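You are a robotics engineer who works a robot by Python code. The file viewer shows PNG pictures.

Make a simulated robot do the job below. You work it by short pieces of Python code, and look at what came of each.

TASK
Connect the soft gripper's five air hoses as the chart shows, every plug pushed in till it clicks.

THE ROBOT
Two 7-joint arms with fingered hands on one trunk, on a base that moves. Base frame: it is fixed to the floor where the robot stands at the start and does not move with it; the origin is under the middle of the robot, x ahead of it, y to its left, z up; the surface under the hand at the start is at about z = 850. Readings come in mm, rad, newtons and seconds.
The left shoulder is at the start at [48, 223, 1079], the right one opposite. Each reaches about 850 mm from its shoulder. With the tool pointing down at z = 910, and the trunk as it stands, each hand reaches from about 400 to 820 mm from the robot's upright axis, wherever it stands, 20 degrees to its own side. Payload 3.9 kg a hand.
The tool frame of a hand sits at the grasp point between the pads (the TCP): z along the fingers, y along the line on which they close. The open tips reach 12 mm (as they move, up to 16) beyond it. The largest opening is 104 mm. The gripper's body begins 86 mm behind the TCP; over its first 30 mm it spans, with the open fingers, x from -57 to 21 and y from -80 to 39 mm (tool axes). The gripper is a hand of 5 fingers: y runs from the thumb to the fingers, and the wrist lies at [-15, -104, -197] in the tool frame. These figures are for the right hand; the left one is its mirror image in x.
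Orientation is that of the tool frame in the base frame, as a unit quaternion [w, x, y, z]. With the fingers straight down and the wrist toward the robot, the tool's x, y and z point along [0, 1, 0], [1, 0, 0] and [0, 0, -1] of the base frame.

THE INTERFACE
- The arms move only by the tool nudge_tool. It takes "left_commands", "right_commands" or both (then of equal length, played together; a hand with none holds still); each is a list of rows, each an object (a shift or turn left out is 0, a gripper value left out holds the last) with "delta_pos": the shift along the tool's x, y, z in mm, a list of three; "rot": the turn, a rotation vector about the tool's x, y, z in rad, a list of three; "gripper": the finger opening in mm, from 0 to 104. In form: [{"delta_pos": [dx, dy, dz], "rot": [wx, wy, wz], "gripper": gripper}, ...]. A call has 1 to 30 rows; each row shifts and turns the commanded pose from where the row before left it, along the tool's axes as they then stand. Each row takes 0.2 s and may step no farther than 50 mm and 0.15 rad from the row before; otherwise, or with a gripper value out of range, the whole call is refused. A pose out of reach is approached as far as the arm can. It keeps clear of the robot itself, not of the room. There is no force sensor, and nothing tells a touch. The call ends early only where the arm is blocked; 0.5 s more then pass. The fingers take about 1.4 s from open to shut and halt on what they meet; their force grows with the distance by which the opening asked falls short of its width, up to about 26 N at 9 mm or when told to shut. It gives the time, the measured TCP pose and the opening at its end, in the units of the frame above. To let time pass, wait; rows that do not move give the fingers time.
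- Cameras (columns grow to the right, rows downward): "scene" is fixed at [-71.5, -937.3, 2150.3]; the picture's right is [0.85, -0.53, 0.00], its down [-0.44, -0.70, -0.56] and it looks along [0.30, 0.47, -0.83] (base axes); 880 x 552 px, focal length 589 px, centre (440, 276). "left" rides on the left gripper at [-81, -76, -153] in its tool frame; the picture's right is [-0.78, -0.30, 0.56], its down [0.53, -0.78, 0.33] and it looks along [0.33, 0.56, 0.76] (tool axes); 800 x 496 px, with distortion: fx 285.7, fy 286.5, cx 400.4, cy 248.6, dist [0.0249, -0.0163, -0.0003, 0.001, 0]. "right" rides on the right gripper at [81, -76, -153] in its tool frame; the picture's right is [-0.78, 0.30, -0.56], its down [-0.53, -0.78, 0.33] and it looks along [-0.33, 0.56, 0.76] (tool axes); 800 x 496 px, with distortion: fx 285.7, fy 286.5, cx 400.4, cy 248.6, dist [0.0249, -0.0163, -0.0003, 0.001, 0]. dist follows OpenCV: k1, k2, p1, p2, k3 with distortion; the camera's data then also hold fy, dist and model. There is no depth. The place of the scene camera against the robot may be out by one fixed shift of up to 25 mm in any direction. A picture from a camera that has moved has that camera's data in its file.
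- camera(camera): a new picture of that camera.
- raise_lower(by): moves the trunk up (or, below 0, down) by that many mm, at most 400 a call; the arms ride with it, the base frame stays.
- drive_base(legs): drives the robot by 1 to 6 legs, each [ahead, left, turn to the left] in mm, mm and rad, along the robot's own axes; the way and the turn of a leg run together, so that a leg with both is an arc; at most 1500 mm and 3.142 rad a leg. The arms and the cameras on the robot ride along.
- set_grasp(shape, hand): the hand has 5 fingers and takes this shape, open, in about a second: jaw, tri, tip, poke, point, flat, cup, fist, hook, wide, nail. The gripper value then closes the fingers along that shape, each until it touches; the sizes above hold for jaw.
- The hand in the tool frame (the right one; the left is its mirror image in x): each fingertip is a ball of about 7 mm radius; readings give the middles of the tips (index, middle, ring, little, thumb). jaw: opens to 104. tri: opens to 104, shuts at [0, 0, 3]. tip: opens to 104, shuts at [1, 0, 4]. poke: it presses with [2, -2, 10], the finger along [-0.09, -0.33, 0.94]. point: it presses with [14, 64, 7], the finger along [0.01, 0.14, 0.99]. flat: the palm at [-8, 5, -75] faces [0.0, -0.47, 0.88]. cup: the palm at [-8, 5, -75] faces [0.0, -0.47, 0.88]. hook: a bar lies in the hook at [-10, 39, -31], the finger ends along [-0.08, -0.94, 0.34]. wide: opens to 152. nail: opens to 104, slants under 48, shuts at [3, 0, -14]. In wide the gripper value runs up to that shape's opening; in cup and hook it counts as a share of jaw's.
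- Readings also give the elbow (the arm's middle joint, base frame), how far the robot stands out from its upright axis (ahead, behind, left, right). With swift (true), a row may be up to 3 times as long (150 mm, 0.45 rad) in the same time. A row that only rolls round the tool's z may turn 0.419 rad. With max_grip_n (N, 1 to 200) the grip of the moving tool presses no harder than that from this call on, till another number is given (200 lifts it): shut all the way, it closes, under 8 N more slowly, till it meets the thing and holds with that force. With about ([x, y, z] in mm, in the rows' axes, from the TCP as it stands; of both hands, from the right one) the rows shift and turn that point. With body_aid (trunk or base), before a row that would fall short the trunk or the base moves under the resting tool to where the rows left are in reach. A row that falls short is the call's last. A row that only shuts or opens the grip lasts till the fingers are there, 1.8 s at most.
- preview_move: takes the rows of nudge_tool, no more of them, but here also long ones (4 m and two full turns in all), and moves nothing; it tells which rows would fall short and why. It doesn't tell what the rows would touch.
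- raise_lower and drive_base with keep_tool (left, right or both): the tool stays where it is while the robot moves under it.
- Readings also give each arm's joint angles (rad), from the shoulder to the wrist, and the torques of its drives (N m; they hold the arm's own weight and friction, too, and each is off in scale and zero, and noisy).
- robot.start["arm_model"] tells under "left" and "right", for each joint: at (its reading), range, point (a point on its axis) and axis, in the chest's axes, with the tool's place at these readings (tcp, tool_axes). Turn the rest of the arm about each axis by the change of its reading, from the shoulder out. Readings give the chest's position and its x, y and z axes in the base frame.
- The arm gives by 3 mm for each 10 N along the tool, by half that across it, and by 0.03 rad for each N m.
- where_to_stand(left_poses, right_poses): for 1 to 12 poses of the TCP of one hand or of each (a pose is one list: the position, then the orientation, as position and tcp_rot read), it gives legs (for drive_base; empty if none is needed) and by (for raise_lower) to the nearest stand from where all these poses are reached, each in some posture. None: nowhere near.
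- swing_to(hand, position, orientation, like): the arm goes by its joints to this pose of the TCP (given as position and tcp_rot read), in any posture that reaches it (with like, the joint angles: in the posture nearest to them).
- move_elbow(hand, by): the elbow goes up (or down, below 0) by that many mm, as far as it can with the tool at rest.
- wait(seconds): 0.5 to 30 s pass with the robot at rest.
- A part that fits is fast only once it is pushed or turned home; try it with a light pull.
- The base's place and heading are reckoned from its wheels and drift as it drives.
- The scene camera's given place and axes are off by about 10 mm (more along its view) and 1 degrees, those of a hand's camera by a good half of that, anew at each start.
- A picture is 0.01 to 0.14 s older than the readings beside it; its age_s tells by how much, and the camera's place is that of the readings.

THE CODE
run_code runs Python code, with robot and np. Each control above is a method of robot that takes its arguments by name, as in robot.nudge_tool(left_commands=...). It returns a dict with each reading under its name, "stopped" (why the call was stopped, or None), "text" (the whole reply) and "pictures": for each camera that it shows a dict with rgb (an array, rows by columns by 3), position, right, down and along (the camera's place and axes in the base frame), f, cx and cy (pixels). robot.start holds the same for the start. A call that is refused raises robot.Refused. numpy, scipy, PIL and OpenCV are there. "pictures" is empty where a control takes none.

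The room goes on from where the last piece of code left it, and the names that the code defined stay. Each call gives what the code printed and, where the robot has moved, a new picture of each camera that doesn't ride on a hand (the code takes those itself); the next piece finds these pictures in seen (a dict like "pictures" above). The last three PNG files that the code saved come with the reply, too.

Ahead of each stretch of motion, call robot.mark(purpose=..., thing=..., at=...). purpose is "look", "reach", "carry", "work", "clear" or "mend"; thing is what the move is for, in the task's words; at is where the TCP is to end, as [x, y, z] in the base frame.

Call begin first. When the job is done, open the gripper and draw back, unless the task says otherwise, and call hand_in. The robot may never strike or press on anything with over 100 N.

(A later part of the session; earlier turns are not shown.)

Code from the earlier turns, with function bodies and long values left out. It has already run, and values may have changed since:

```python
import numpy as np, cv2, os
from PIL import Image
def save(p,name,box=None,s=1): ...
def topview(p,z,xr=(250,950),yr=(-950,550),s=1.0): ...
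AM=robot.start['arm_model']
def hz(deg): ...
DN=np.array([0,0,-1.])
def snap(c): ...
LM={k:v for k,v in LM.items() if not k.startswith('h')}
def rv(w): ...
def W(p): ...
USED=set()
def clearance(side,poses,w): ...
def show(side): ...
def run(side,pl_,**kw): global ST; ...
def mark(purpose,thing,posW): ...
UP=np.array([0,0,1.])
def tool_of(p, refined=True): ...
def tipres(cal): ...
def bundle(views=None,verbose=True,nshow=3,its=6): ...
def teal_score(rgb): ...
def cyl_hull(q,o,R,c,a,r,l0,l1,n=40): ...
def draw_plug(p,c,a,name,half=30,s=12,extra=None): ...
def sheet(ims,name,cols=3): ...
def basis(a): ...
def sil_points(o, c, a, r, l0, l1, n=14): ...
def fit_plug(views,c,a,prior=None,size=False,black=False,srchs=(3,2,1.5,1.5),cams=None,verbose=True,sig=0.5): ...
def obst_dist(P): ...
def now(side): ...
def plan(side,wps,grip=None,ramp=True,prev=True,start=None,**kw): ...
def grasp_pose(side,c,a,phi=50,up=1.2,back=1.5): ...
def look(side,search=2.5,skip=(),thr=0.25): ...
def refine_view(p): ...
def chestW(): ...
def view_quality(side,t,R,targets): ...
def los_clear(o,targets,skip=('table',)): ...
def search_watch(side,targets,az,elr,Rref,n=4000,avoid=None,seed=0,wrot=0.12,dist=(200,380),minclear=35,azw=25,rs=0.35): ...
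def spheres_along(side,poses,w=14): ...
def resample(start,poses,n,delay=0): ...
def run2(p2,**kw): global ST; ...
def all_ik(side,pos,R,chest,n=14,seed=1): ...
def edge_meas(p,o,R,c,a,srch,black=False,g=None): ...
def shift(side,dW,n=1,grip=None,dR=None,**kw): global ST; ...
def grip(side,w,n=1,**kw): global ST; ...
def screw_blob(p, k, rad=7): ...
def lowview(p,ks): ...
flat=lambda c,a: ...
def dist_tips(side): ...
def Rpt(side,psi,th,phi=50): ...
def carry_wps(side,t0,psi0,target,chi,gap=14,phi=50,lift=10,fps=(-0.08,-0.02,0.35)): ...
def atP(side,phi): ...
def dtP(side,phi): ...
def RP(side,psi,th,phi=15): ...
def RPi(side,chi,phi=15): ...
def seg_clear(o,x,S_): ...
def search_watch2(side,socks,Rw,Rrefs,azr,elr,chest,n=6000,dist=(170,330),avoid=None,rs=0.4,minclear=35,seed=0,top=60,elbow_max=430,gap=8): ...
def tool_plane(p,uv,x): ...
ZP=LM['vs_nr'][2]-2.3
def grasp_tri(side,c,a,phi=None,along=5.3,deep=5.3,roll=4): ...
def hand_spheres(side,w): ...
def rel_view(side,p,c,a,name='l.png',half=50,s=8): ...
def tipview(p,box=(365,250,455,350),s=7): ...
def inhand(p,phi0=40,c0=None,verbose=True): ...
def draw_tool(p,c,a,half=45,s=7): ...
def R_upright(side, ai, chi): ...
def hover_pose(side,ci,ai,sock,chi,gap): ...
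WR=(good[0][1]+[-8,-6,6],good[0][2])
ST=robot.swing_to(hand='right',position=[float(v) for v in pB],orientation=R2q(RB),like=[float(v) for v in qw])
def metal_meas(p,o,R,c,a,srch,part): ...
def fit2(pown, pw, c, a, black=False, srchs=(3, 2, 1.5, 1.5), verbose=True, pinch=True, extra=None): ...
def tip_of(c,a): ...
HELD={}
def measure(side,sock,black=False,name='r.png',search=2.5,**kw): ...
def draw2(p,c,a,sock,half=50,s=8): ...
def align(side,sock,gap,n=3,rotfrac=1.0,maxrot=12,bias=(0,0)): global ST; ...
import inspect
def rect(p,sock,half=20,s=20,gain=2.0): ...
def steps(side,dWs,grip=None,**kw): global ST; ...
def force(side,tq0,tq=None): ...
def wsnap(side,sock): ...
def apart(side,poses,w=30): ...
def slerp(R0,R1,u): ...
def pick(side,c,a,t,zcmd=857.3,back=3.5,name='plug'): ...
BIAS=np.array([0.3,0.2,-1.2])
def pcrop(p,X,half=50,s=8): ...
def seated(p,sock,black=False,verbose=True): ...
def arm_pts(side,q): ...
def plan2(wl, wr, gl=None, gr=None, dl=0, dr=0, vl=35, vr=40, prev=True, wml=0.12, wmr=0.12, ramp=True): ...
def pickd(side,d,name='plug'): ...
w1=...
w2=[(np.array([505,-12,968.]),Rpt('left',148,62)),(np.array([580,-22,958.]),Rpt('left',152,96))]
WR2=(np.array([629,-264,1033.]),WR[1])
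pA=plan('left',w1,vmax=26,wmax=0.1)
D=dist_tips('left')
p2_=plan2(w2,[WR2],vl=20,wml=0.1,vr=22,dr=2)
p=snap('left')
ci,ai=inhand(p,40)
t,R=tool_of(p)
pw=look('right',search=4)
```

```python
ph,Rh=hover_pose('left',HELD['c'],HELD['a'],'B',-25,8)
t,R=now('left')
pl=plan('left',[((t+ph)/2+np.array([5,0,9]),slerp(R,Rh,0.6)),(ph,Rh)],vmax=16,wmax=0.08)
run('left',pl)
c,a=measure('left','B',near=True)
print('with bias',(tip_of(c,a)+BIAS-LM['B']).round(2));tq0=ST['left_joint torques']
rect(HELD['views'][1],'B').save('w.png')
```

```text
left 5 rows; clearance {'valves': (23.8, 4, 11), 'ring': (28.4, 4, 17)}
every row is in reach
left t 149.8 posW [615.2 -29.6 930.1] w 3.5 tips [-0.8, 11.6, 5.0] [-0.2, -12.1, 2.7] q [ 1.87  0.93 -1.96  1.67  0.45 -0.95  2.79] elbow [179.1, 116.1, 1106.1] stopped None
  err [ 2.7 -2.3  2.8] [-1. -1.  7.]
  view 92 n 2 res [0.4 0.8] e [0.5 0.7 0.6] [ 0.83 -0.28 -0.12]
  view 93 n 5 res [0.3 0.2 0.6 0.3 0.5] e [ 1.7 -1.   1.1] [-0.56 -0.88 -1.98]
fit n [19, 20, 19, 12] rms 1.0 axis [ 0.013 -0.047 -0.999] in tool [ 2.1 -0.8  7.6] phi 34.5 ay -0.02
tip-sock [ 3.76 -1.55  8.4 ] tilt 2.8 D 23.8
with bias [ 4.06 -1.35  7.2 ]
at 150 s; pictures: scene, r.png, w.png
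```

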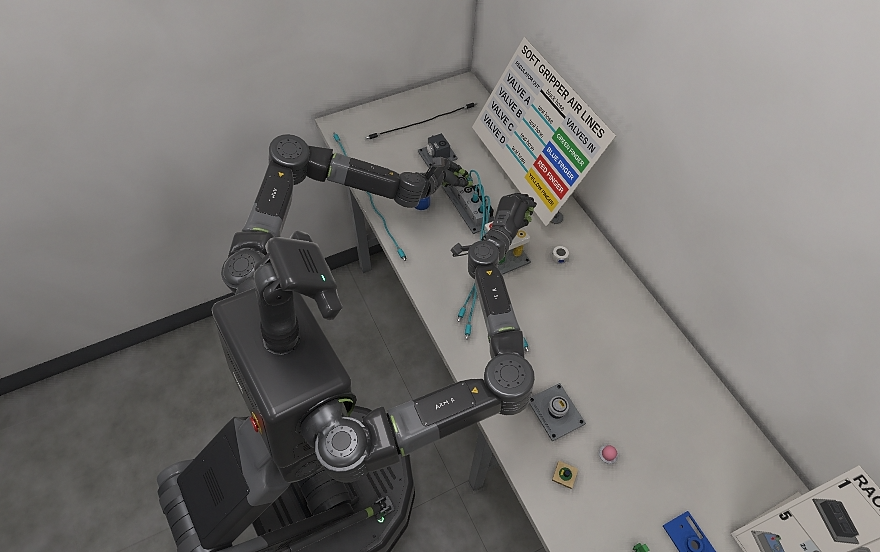

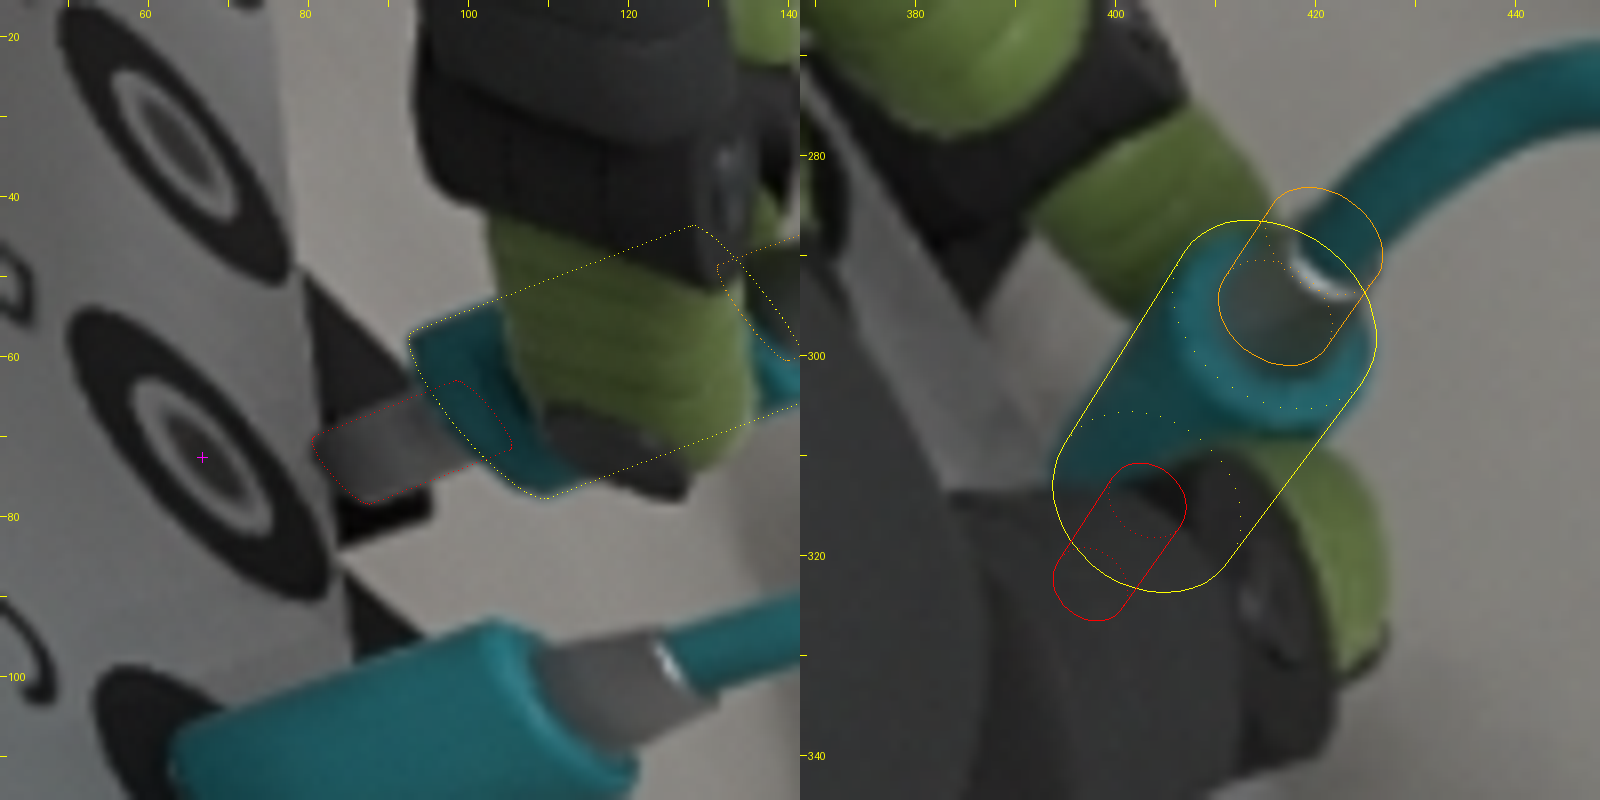

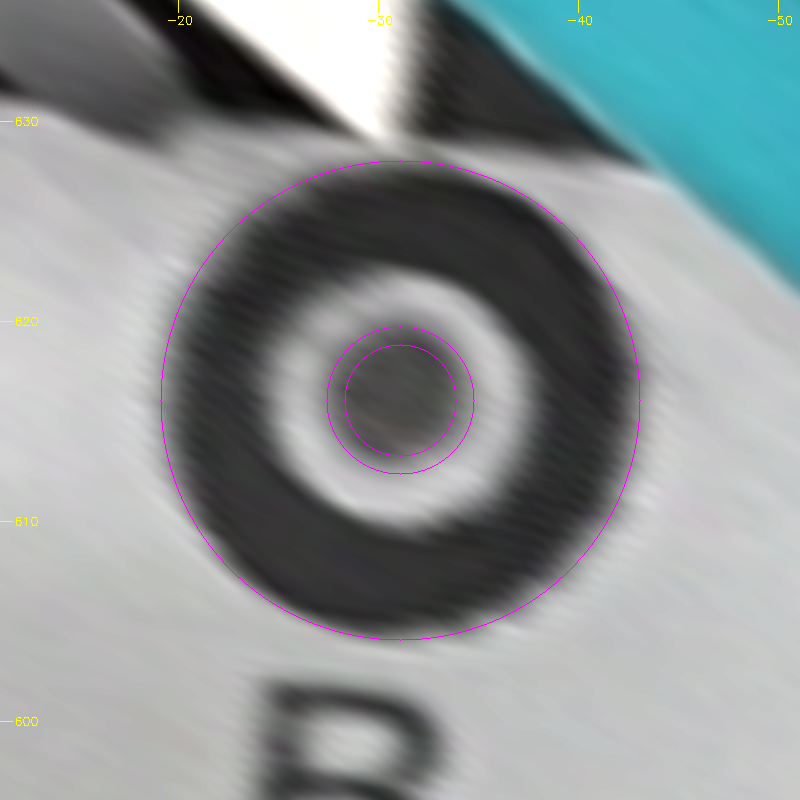

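```python
mark('work','third teal hose plug into valve B',LM['B']+UP*19)
steps('left',[(-3.0,1.0,-2.5),(-0.9,0.3,-3.2)])
c,a=measure('left','B',near=True,search=3.5)
print('with bias',(tip_of(c,a)+BIAS-LM['B']).round(2));tq0=ST['left_joint torques']
rect(HELD['views'][1],'B').save('w.png')
```

```text
left t 150.7 posW [611.  -28.8 924.5] w 3.5 tips [-0.8, 11.6, 5.0] [-0.2, -12.1, 2.7] q [ 1.81  0.95 -1.89  1.69  0.43 -0.97  2.76] elbow [175.5, 119.3, 1092.9] stopped None
  asked [-3.9  1.3 -5.7] moved [-3.59  1.37 -4.06] turn [-0.  0.  0.] tq [14.91, -0.7, 6.54, -0.86, -1.01, 0.22, 0.0]
  view 94 n 2 res [0.3 0.6] e [-0.5  0.4  0.4] [0.51 0.29 0.06]
  view 95 n 5 res [0.3 0.1 0.5 0.3 0.4] e [ 1.7 -1.2  1.2] [-0.59 -0.78 -1.84]
fit n [17, 19, 14, 10] rms 0.87 axis [ 0.035 -0.012 -0.999] in tool [ 2.6 -1.   7.6] phi 34.9 ay 0.022
tip-sock [0.03 0.33 3.21] tilt 2.1 D 23.8
with bias [0.33 0.53 2.01]
at 151 s; pictures: scene, r.png, w.png
```

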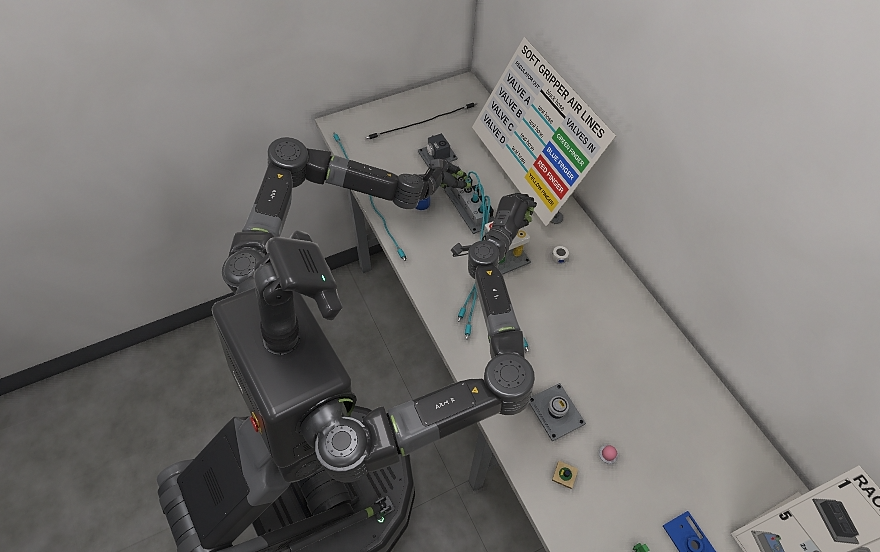

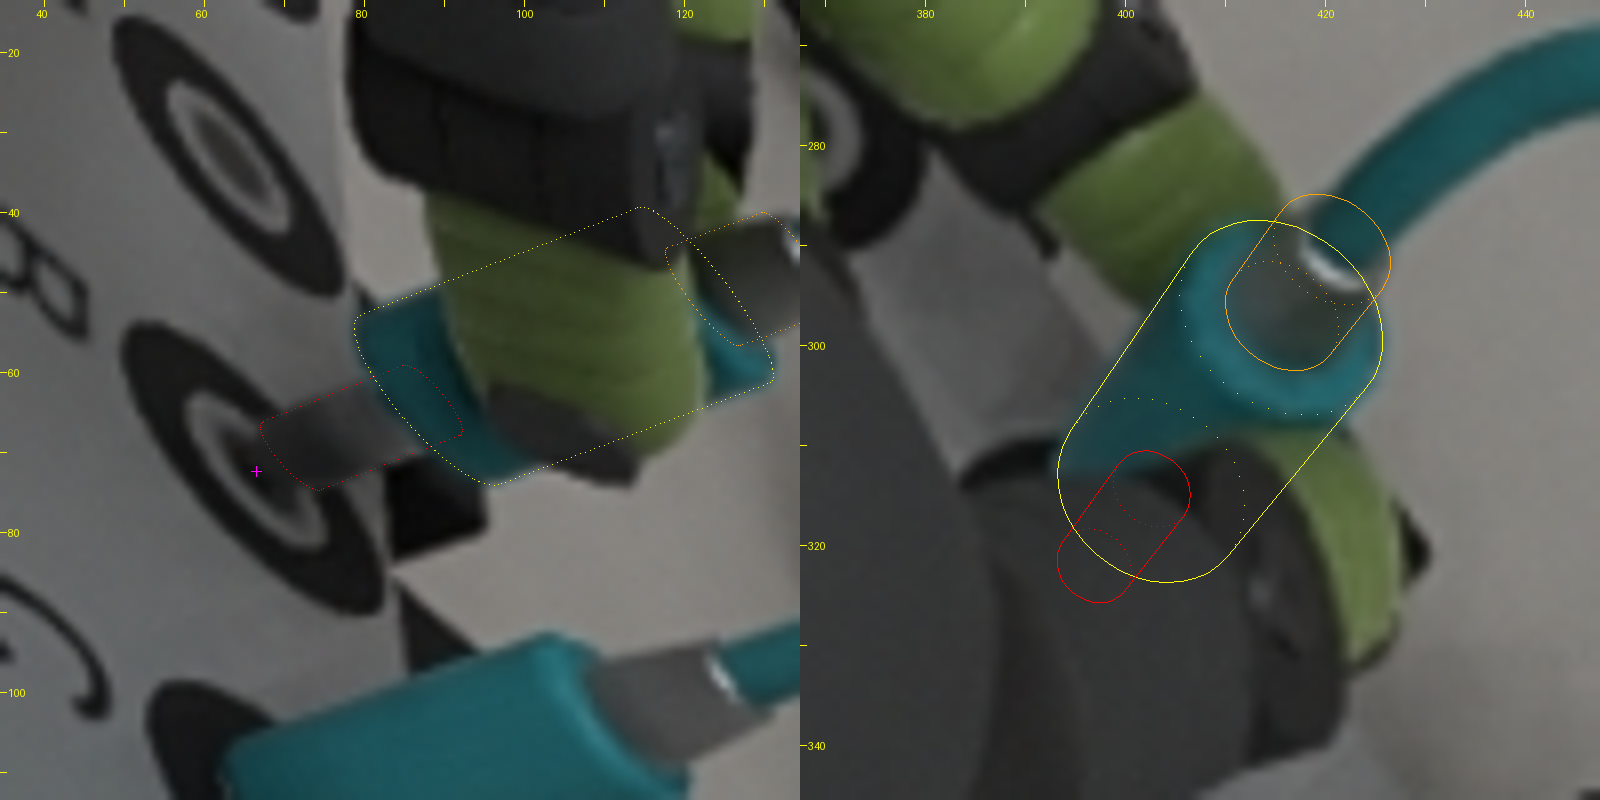

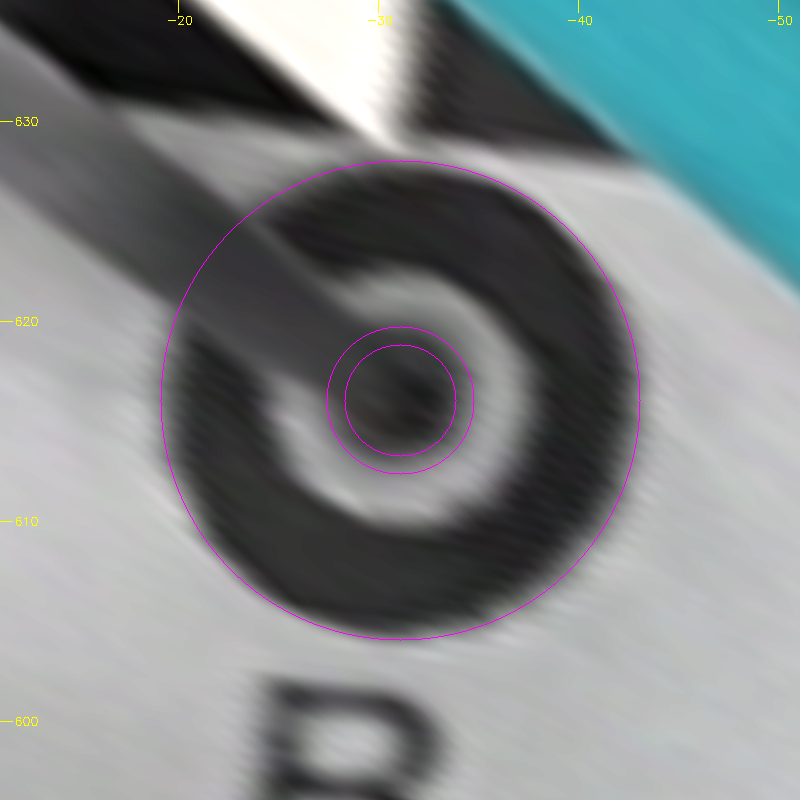

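```python
steps('left',[(0,-0.4,-2),(0,0,-3),(0,0,-3)])
print(force('left',tq0))
p1=wsnap('right','B')
sheet([rect(p1,'B'),pcrop(p1,LM['B']+UP*12)],'w.png')
```

```text
left t 151.8 posW [611.1 -29.  918.7] w 2.8 tips [-0.8, 11.6, 5.0] [-0.6, -12.0, 3.0] q [ 1.76  0.95 -1.85  1.68  0.4  -0.97  2.76] elbow [177.3, 120.9, 1083.9] stopped None
  asked [ 0.  -0.4 -8. ] moved [ 0.8  -0.39 -7.15] turn [ 3. -1.  0.] tq [12.75, -1.38, 5.3, -0.74, -0.52, 0.21, -0.13]
(array([-2. ,  0.7,  3.7]), 3.1)
  view 96 n 5 res [0.3 0.2 0.7 0.3 0.5] e [ 1.8 -1.1  1.2] [-0.54 -0.85 -1.89]
at 152 s; pictures: scene, w.png
```

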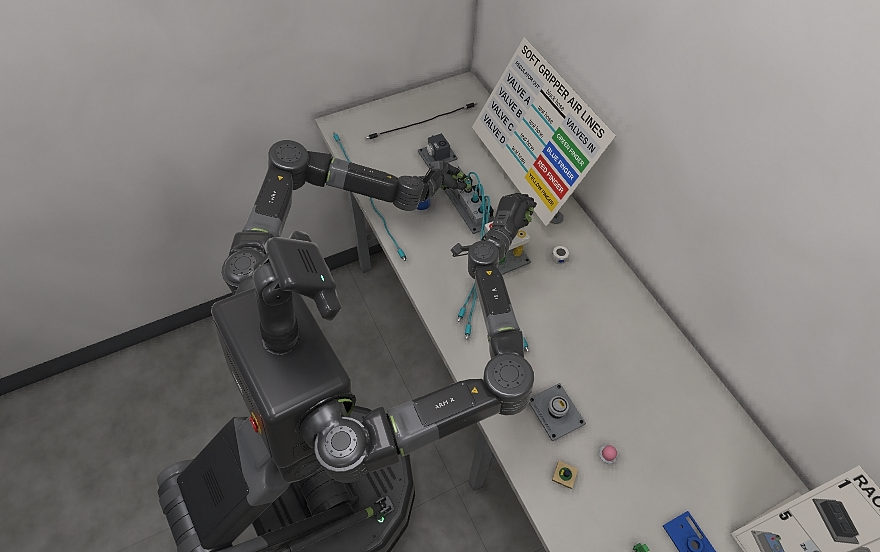

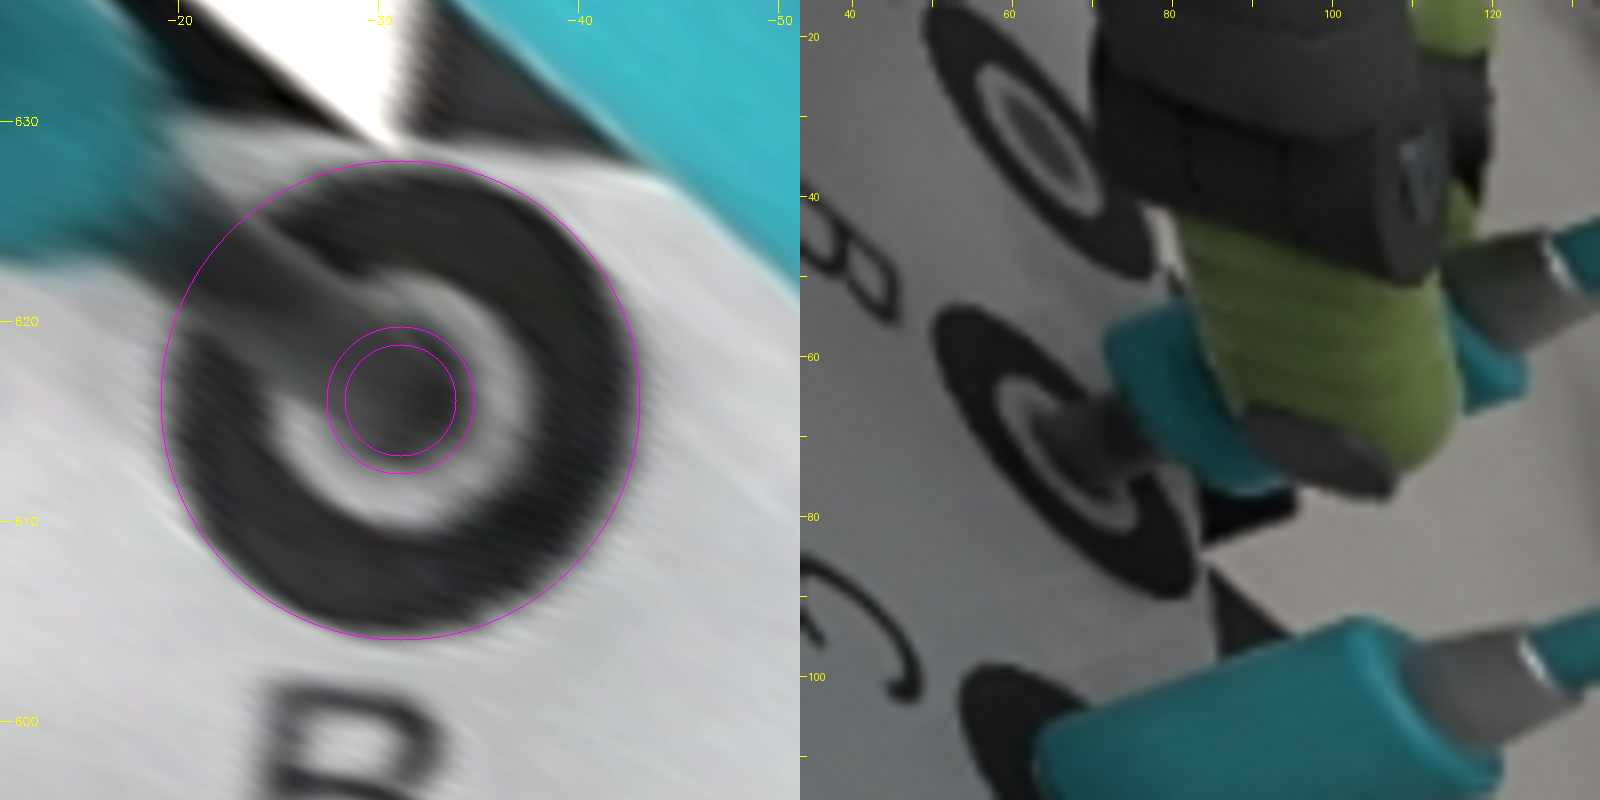

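```python
def press(side,sock,tq0,d1=10,d2=11,fw=np.zeros(3)):
    other='left' if side=='right' else 'right'
    steps(side,[fw*0.5+DN*d1*0.1,fw*0.5+DN*d1*0.28,DN*d1*0.31,DN*d1*0.31],max_grip_n=16);F=force(side,tq0);print(F,dist_tips(side))
    p1=wsnap(other,sock)
    if dist_tips(side)>18 and F[1]<13:
        steps(side,[DN*d2*0.12,DN*d2*0.28,DN*d2*0.32,DN*d2*0.28],max_grip_n=22);print(force(side,tq0),dist_tips(side))
    p2=wsnap(other,sock)
    sheet([rect(p1,sock),pcrop(p1,LM[sock]+UP*12),rect(p2,sock),pcrop(p2,LM[sock]+UP*12)],'w.png',2)
press('left','B',tq0,fw=hz(-25)*0.6)
```

```text
left t 153.1 posW [613.3 -27.2 912.1] w 1.5 tips [-1.6, 10.8, 6.5] [-2.2, -11.1, 3.7] q [ 1.71  0.96 -1.8   1.67  0.38 -0.97  2.75] elbow [176.1, 121.0, 1076.0] stopped None
  asked [  0.5  -0.3 -10. ] moved [-0.62  0.82 -3.72] turn [-1. -6.  0.] tq [8.97, -1.65, 3.18, -0.26, 0.24, 0.29, -0.32]
(array([-1.6,  1.3,  9.1]), 8.5) 22.1
  view 97 n 4 res [0.1 0.4 0.1 0.2] e [ 1.2 -0.5  0.7] [-0.72 -0.93 -1.91]
left t 154.4 posW [613.  -27.5 907. ] w 1.4 tips [0.0, 10.8, 5.1] [-2.6, -10.1, 2.7] q [ 1.62  0.96 -1.72  1.66  0.34 -0.97  2.73] elbow [174.2, 119.1, 1061.4] stopped None
  asked [  0.   0. -11.] moved [-0.18 -1.27 -6.79] turn [ 1. -9.  1.] tq [5.11, -0.4, -0.57, 0.4, 1.51, 0.12, -0.64]
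(array([ 5.9,  0.5, 13.6]), 15.3) 21.2
  view 98 n 4 res [0.4 0.3 0.3 0.2] e [ 0.1 -0.9 -0.6] [-0.92 -1.17 -0.91]
at 154 s; pictures: scene, w.png
```

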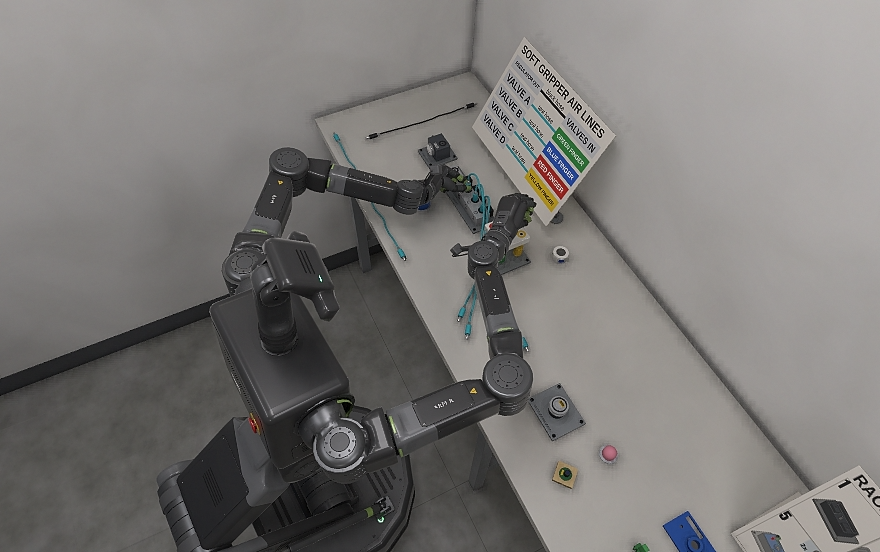

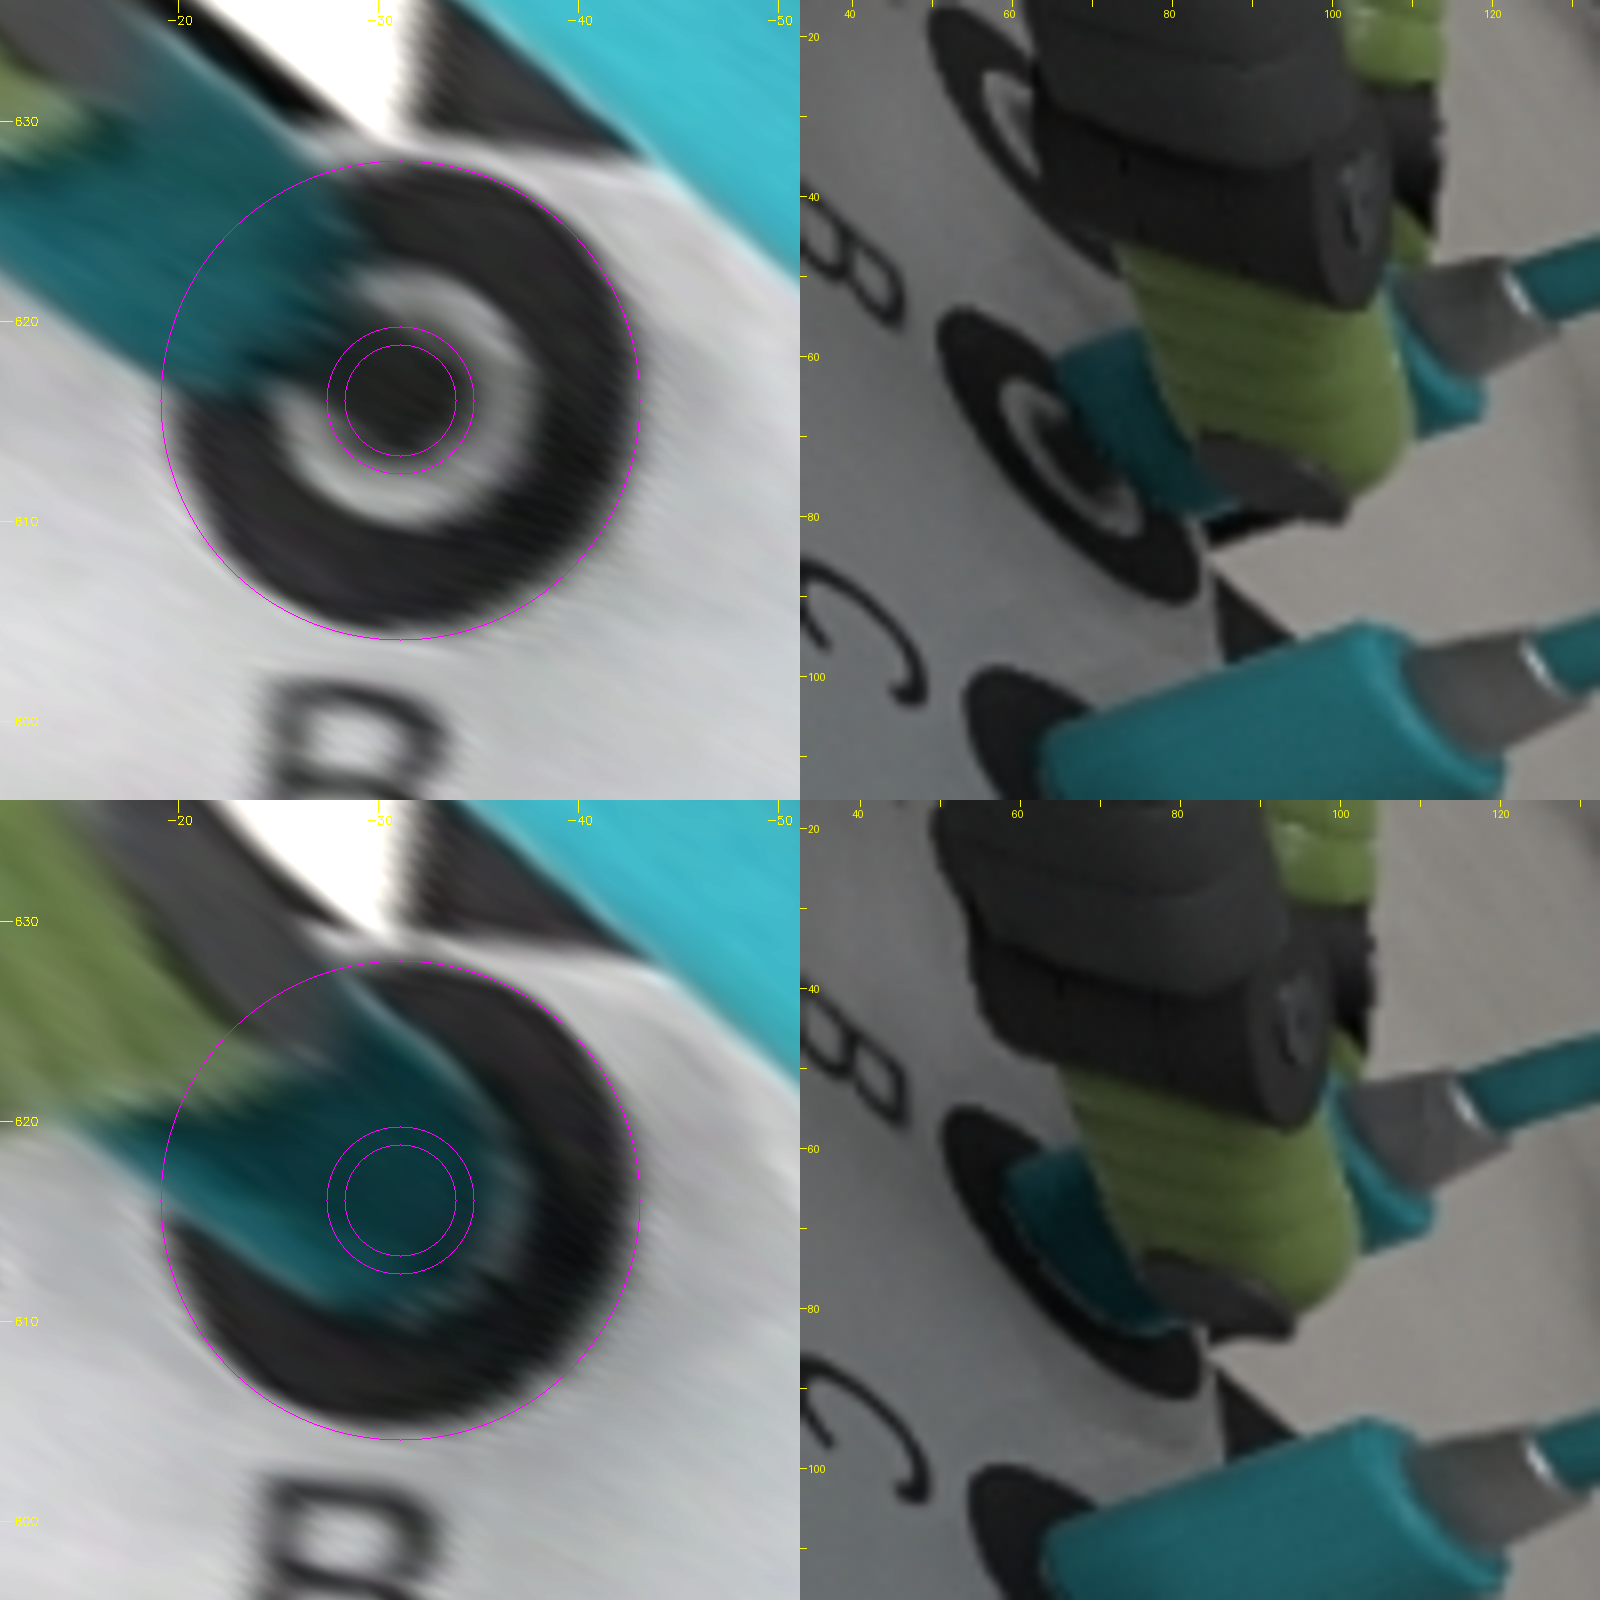

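```python
steps('left',[(0,0,-3)]);print(force('left',tq0),dist_tips('left'))
p1=wsnap('right','B')
steps('left',[(0,0,5),(0,0,6),(0,0,6),(0,0,4)],max_grip_n=14);print(force('left',tq0),dist_tips('left'))
p2=wsnap('right','B')
sheet([rect(p1,'B'),pcrop(p1,LM['B']+UP*12),rect(p2,'B'),pcrop(p2,LM['B']+UP*12)],'w.png',2)
```

```text
left t 155.0 posW [612.3 -28.6 905.4] w 1.4 tips [0.0, 10.8, 5.1] [-2.6, -10.1, 2.9] q [ 1.62  0.96 -1.71  1.66  0.33 -0.97  2.74] elbow [173.9, 120.7, 1060.7] stopped None
  asked [ 0  0 -3] moved [ 0.52  0.16 -1.42] turn [-2. -4. -1.] tq [2.76, -0.27, -1.81, 0.49, 1.73, 0.13, -0.66]
(array([ 6.5,  0.5, 16.7]), 18.5) 21.2
  view 99 n 4 res [0.5 0.4 0.3 0.2] e [-0.  -1.  -0.7] [-1.02 -1.14 -0.82]
left t 156.3 posW [612.2 -27.8 909.4] w 2.1 tips [0.0, 10.8, 5.1] [0.0, -12.1, 3.4] q [ 1.64  0.96 -1.7   1.67  0.38 -0.99  2.69] elbow [173.9, 122.0, 1065.8] stopped None
  asked [ 0  0 21] moved [ 1.3  -0.26  5.05] turn [ 1. 25. -2.] tq [20.18, 0.34, 10.66, -0.53, -2.26, 0.33, 0.32]
(array([ 4.3, -0.8, -9.6]), -8.4) 23.0
  view 100 n 4 res [0.5 0.5 0.2 0.1] e [-0.7 -0.6 -0. ] [-0.43 -1.22 -0.83]
at 156 s; pictures: scene, w.png
```

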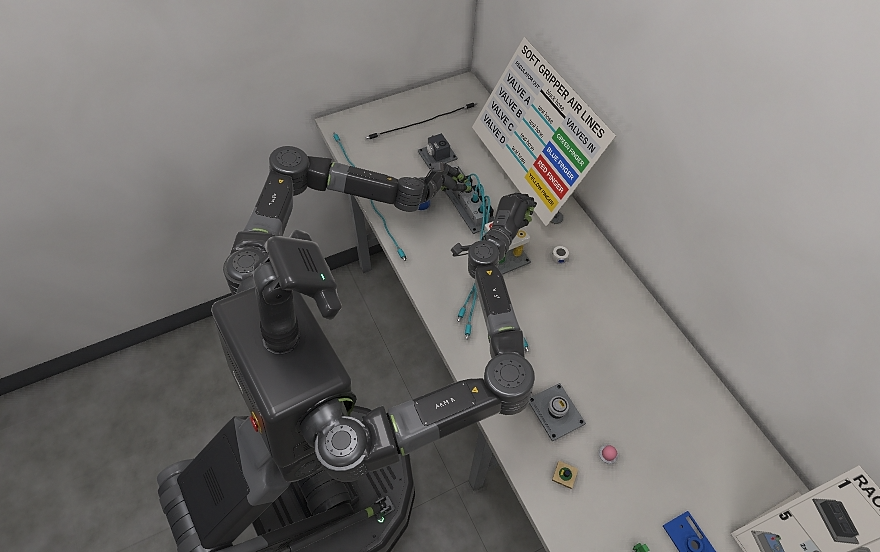

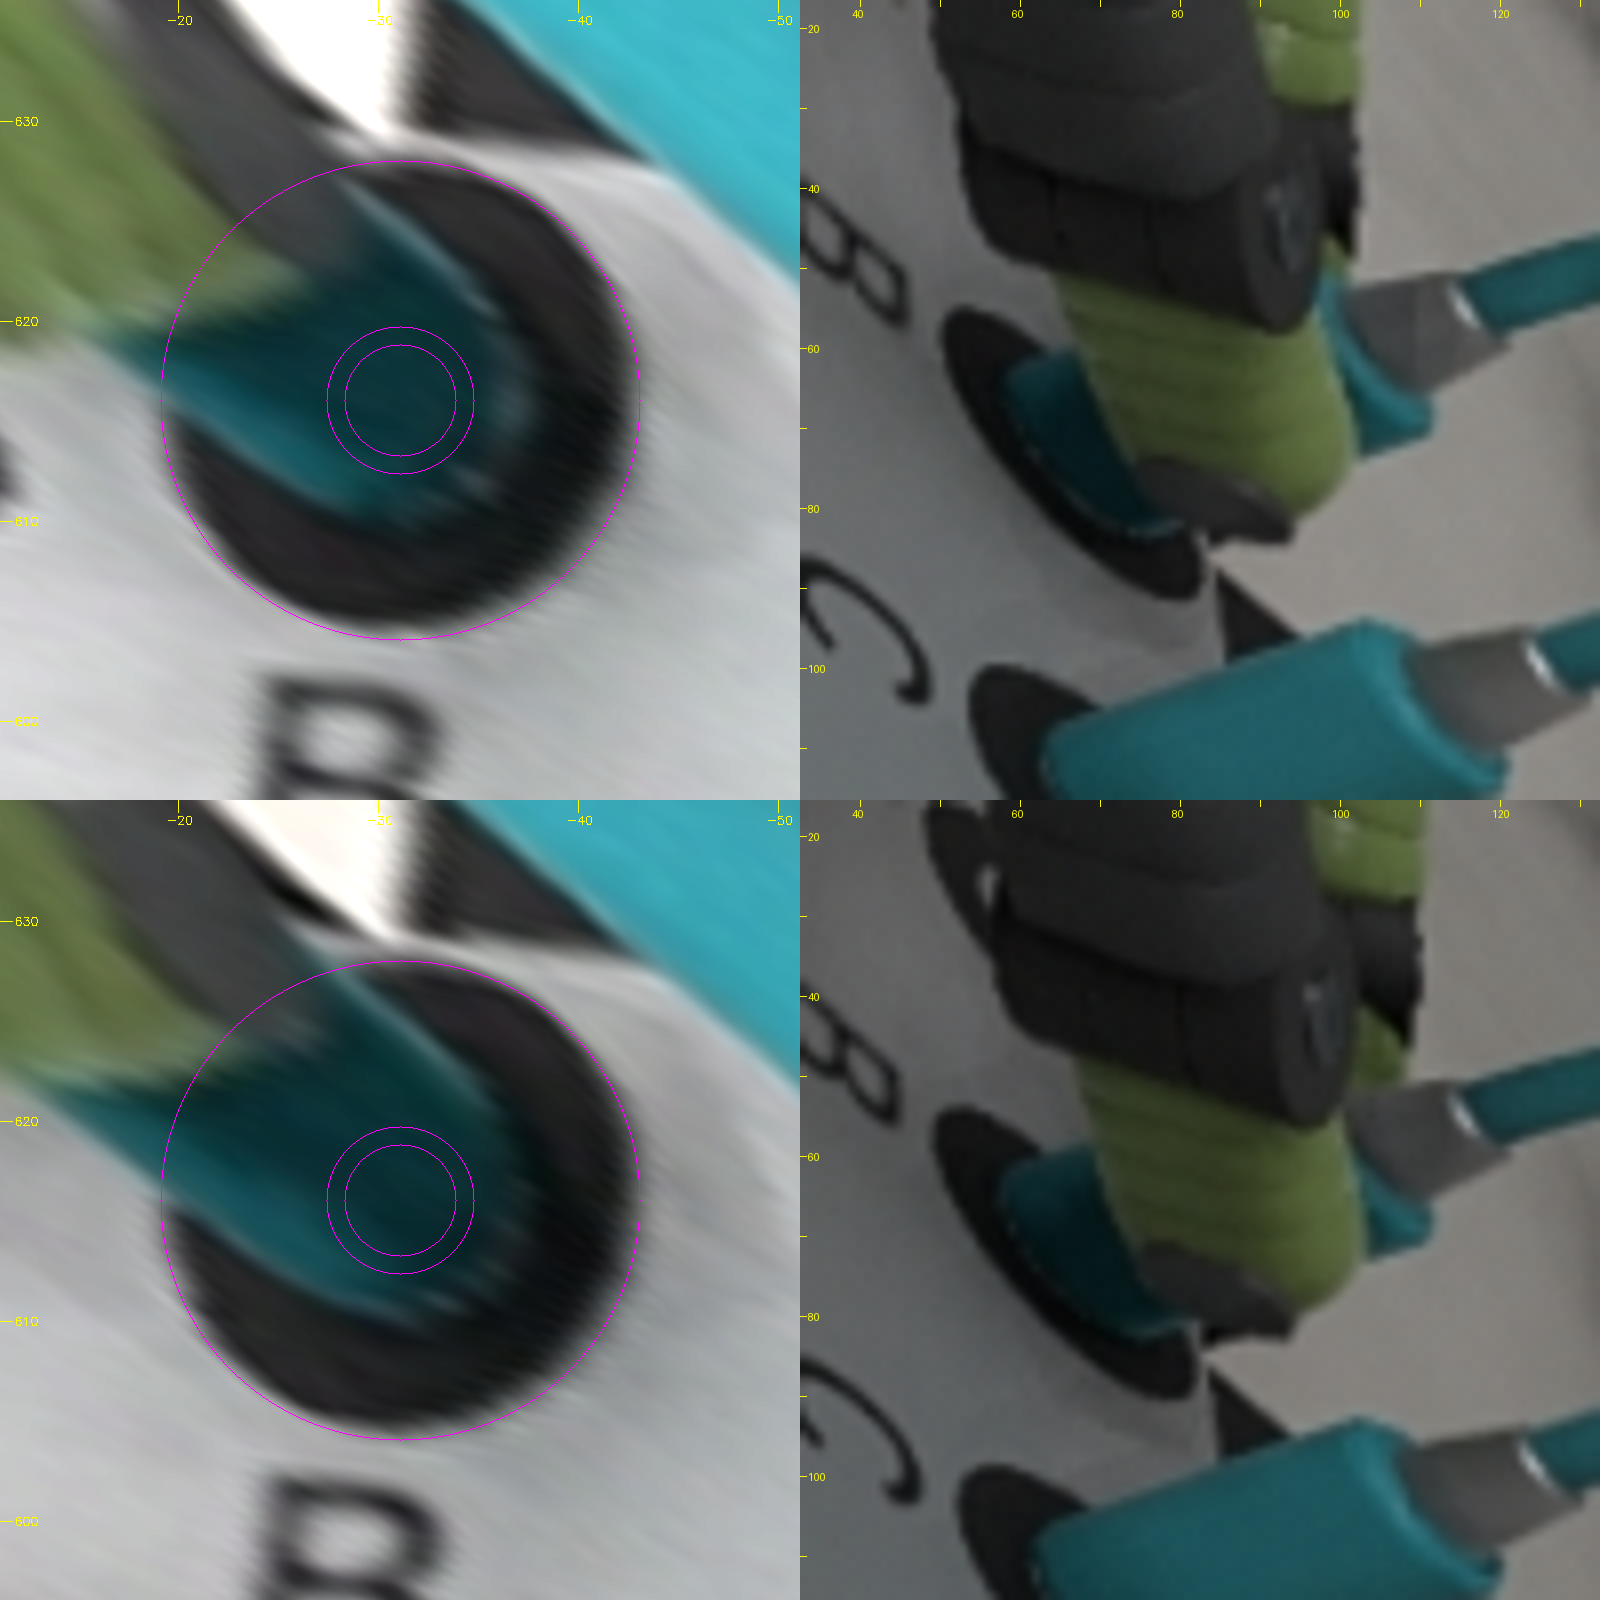

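```python
USED.add('B')
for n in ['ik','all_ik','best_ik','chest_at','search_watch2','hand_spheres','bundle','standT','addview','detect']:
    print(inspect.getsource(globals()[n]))
print(AM['right']['range'],ST['chest position'],ST['chest axes'],ST['robot x, y, heading'],ST['stands out'],ST['trunk travel left (down, up)'])
ps=snap('scene')
Image.fromarray(topview(W(ps),ZP,xr=(250,700),yr=(-600,150),s=2)).save('w.png')
```

```text
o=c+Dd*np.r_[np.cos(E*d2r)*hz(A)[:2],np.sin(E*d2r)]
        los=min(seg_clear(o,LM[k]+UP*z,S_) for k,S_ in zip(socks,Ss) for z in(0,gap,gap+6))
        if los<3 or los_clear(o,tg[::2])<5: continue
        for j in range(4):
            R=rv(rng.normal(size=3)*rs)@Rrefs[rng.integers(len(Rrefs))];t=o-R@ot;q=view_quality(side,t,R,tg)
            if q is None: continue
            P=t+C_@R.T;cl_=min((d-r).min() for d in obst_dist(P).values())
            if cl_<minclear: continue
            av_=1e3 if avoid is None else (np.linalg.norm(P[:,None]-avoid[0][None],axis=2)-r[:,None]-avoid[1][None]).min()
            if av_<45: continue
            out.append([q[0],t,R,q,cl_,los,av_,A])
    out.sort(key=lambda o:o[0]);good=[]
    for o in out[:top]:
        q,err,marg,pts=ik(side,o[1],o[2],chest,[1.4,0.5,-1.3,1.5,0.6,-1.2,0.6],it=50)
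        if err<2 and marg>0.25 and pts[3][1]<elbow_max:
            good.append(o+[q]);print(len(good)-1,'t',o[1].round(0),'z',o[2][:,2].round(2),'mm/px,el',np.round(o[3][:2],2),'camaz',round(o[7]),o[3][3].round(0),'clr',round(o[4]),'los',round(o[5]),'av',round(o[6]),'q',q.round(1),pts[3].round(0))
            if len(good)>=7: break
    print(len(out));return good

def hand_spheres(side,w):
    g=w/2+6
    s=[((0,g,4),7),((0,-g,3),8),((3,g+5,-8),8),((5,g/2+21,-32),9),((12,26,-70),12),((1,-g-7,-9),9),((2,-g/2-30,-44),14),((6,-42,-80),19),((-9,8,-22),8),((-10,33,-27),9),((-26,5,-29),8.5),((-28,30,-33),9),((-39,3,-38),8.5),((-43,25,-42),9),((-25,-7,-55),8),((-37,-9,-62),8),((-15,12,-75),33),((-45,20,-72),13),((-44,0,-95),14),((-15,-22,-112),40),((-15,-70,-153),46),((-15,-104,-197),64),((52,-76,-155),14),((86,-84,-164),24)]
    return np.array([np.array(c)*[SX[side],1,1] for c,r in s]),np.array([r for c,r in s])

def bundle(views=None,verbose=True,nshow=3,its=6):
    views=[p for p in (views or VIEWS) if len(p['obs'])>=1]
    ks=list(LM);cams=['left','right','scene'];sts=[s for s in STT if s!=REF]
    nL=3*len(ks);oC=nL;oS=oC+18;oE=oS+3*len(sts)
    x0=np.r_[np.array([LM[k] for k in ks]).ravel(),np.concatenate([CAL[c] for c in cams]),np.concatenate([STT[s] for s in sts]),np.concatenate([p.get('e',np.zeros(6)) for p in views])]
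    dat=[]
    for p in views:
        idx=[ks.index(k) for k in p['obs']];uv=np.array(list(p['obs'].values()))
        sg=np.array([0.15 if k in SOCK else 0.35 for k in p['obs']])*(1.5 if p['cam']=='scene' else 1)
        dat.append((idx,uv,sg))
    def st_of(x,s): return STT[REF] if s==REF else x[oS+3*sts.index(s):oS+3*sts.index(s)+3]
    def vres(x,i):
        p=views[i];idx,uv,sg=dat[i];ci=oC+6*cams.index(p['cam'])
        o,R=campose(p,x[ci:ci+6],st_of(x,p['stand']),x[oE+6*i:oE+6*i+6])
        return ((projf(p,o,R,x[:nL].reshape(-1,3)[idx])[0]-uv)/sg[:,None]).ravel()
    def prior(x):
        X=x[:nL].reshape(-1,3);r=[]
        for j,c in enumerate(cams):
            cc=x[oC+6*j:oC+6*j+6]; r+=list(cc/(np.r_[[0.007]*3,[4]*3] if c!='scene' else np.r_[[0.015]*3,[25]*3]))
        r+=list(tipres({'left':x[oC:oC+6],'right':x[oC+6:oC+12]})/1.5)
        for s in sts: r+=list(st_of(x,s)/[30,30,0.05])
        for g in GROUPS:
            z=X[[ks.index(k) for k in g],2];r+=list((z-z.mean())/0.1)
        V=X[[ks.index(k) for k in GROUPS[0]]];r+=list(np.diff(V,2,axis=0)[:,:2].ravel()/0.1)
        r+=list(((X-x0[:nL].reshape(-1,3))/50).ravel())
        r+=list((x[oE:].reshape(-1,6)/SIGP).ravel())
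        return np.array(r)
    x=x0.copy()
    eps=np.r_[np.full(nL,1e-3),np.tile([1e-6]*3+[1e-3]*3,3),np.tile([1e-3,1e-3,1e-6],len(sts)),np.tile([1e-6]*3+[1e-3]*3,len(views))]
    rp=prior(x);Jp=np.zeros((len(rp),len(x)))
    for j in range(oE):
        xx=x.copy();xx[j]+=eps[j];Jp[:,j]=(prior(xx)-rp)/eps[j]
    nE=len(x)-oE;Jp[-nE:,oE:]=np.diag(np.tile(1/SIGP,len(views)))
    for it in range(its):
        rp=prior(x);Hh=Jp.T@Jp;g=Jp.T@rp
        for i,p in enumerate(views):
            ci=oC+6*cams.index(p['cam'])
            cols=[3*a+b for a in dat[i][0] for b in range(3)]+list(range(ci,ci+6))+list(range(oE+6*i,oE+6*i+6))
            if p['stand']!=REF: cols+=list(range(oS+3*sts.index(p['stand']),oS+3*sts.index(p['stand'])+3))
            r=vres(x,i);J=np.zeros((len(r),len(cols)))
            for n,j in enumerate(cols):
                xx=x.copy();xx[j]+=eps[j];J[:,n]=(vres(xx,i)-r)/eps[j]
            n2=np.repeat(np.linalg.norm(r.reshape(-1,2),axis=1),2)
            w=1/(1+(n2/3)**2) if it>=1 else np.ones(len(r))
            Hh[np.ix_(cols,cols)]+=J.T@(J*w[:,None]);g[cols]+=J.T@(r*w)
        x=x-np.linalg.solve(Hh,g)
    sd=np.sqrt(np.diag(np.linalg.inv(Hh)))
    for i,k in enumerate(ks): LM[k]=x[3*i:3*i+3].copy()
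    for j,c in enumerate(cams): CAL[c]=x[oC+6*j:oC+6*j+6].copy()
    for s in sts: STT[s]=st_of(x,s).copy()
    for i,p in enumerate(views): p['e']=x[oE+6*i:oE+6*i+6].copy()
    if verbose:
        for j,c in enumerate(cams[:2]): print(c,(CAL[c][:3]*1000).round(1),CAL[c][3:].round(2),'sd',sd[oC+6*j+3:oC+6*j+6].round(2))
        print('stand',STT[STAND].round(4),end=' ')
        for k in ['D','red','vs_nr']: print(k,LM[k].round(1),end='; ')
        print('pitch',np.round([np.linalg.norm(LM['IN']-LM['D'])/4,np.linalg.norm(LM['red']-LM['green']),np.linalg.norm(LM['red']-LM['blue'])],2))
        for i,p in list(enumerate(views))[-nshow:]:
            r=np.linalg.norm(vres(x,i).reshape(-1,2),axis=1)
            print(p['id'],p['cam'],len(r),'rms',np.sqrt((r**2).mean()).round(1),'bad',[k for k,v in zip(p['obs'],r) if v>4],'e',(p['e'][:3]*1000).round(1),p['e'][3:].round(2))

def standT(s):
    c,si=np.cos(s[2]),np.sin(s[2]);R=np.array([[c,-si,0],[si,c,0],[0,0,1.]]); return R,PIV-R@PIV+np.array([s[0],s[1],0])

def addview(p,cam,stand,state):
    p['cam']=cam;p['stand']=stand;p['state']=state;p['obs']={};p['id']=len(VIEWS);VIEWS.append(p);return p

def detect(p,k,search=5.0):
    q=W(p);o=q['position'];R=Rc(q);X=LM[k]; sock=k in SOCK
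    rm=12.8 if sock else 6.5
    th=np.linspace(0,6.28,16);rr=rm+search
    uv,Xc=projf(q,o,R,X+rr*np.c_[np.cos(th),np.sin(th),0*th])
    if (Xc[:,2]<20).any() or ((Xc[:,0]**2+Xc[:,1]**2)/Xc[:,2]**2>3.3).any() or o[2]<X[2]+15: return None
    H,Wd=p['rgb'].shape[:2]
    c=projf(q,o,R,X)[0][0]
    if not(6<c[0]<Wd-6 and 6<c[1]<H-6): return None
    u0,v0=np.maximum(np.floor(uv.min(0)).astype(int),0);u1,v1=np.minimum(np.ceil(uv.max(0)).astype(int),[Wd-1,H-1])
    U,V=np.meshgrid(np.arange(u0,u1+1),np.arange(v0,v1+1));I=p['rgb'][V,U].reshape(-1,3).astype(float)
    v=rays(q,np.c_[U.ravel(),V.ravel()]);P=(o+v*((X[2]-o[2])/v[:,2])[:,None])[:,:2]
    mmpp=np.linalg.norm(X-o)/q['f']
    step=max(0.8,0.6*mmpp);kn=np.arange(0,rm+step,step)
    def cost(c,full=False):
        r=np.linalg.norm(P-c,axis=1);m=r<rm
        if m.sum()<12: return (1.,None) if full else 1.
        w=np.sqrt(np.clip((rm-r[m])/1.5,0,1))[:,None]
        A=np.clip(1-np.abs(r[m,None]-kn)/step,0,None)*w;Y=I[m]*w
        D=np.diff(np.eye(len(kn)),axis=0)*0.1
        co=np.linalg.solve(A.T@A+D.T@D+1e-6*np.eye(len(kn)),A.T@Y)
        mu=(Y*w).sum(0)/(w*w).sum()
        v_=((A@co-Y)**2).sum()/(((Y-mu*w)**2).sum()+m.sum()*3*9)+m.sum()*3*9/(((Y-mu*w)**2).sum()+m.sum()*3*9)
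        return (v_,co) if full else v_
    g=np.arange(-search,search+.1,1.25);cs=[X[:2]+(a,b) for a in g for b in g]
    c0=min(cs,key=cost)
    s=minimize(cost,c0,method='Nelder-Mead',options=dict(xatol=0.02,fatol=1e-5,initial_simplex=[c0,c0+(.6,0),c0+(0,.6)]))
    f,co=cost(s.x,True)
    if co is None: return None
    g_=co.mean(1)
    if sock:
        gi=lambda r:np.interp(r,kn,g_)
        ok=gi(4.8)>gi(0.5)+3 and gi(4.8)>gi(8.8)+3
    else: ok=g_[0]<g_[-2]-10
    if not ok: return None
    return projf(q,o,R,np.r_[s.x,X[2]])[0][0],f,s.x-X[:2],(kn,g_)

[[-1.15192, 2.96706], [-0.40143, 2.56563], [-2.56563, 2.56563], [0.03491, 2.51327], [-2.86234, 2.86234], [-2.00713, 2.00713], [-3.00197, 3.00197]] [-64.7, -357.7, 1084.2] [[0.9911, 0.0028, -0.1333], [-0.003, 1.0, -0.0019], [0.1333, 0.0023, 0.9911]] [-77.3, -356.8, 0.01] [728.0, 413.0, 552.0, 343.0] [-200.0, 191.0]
at 156 s; pictures: w.png
```

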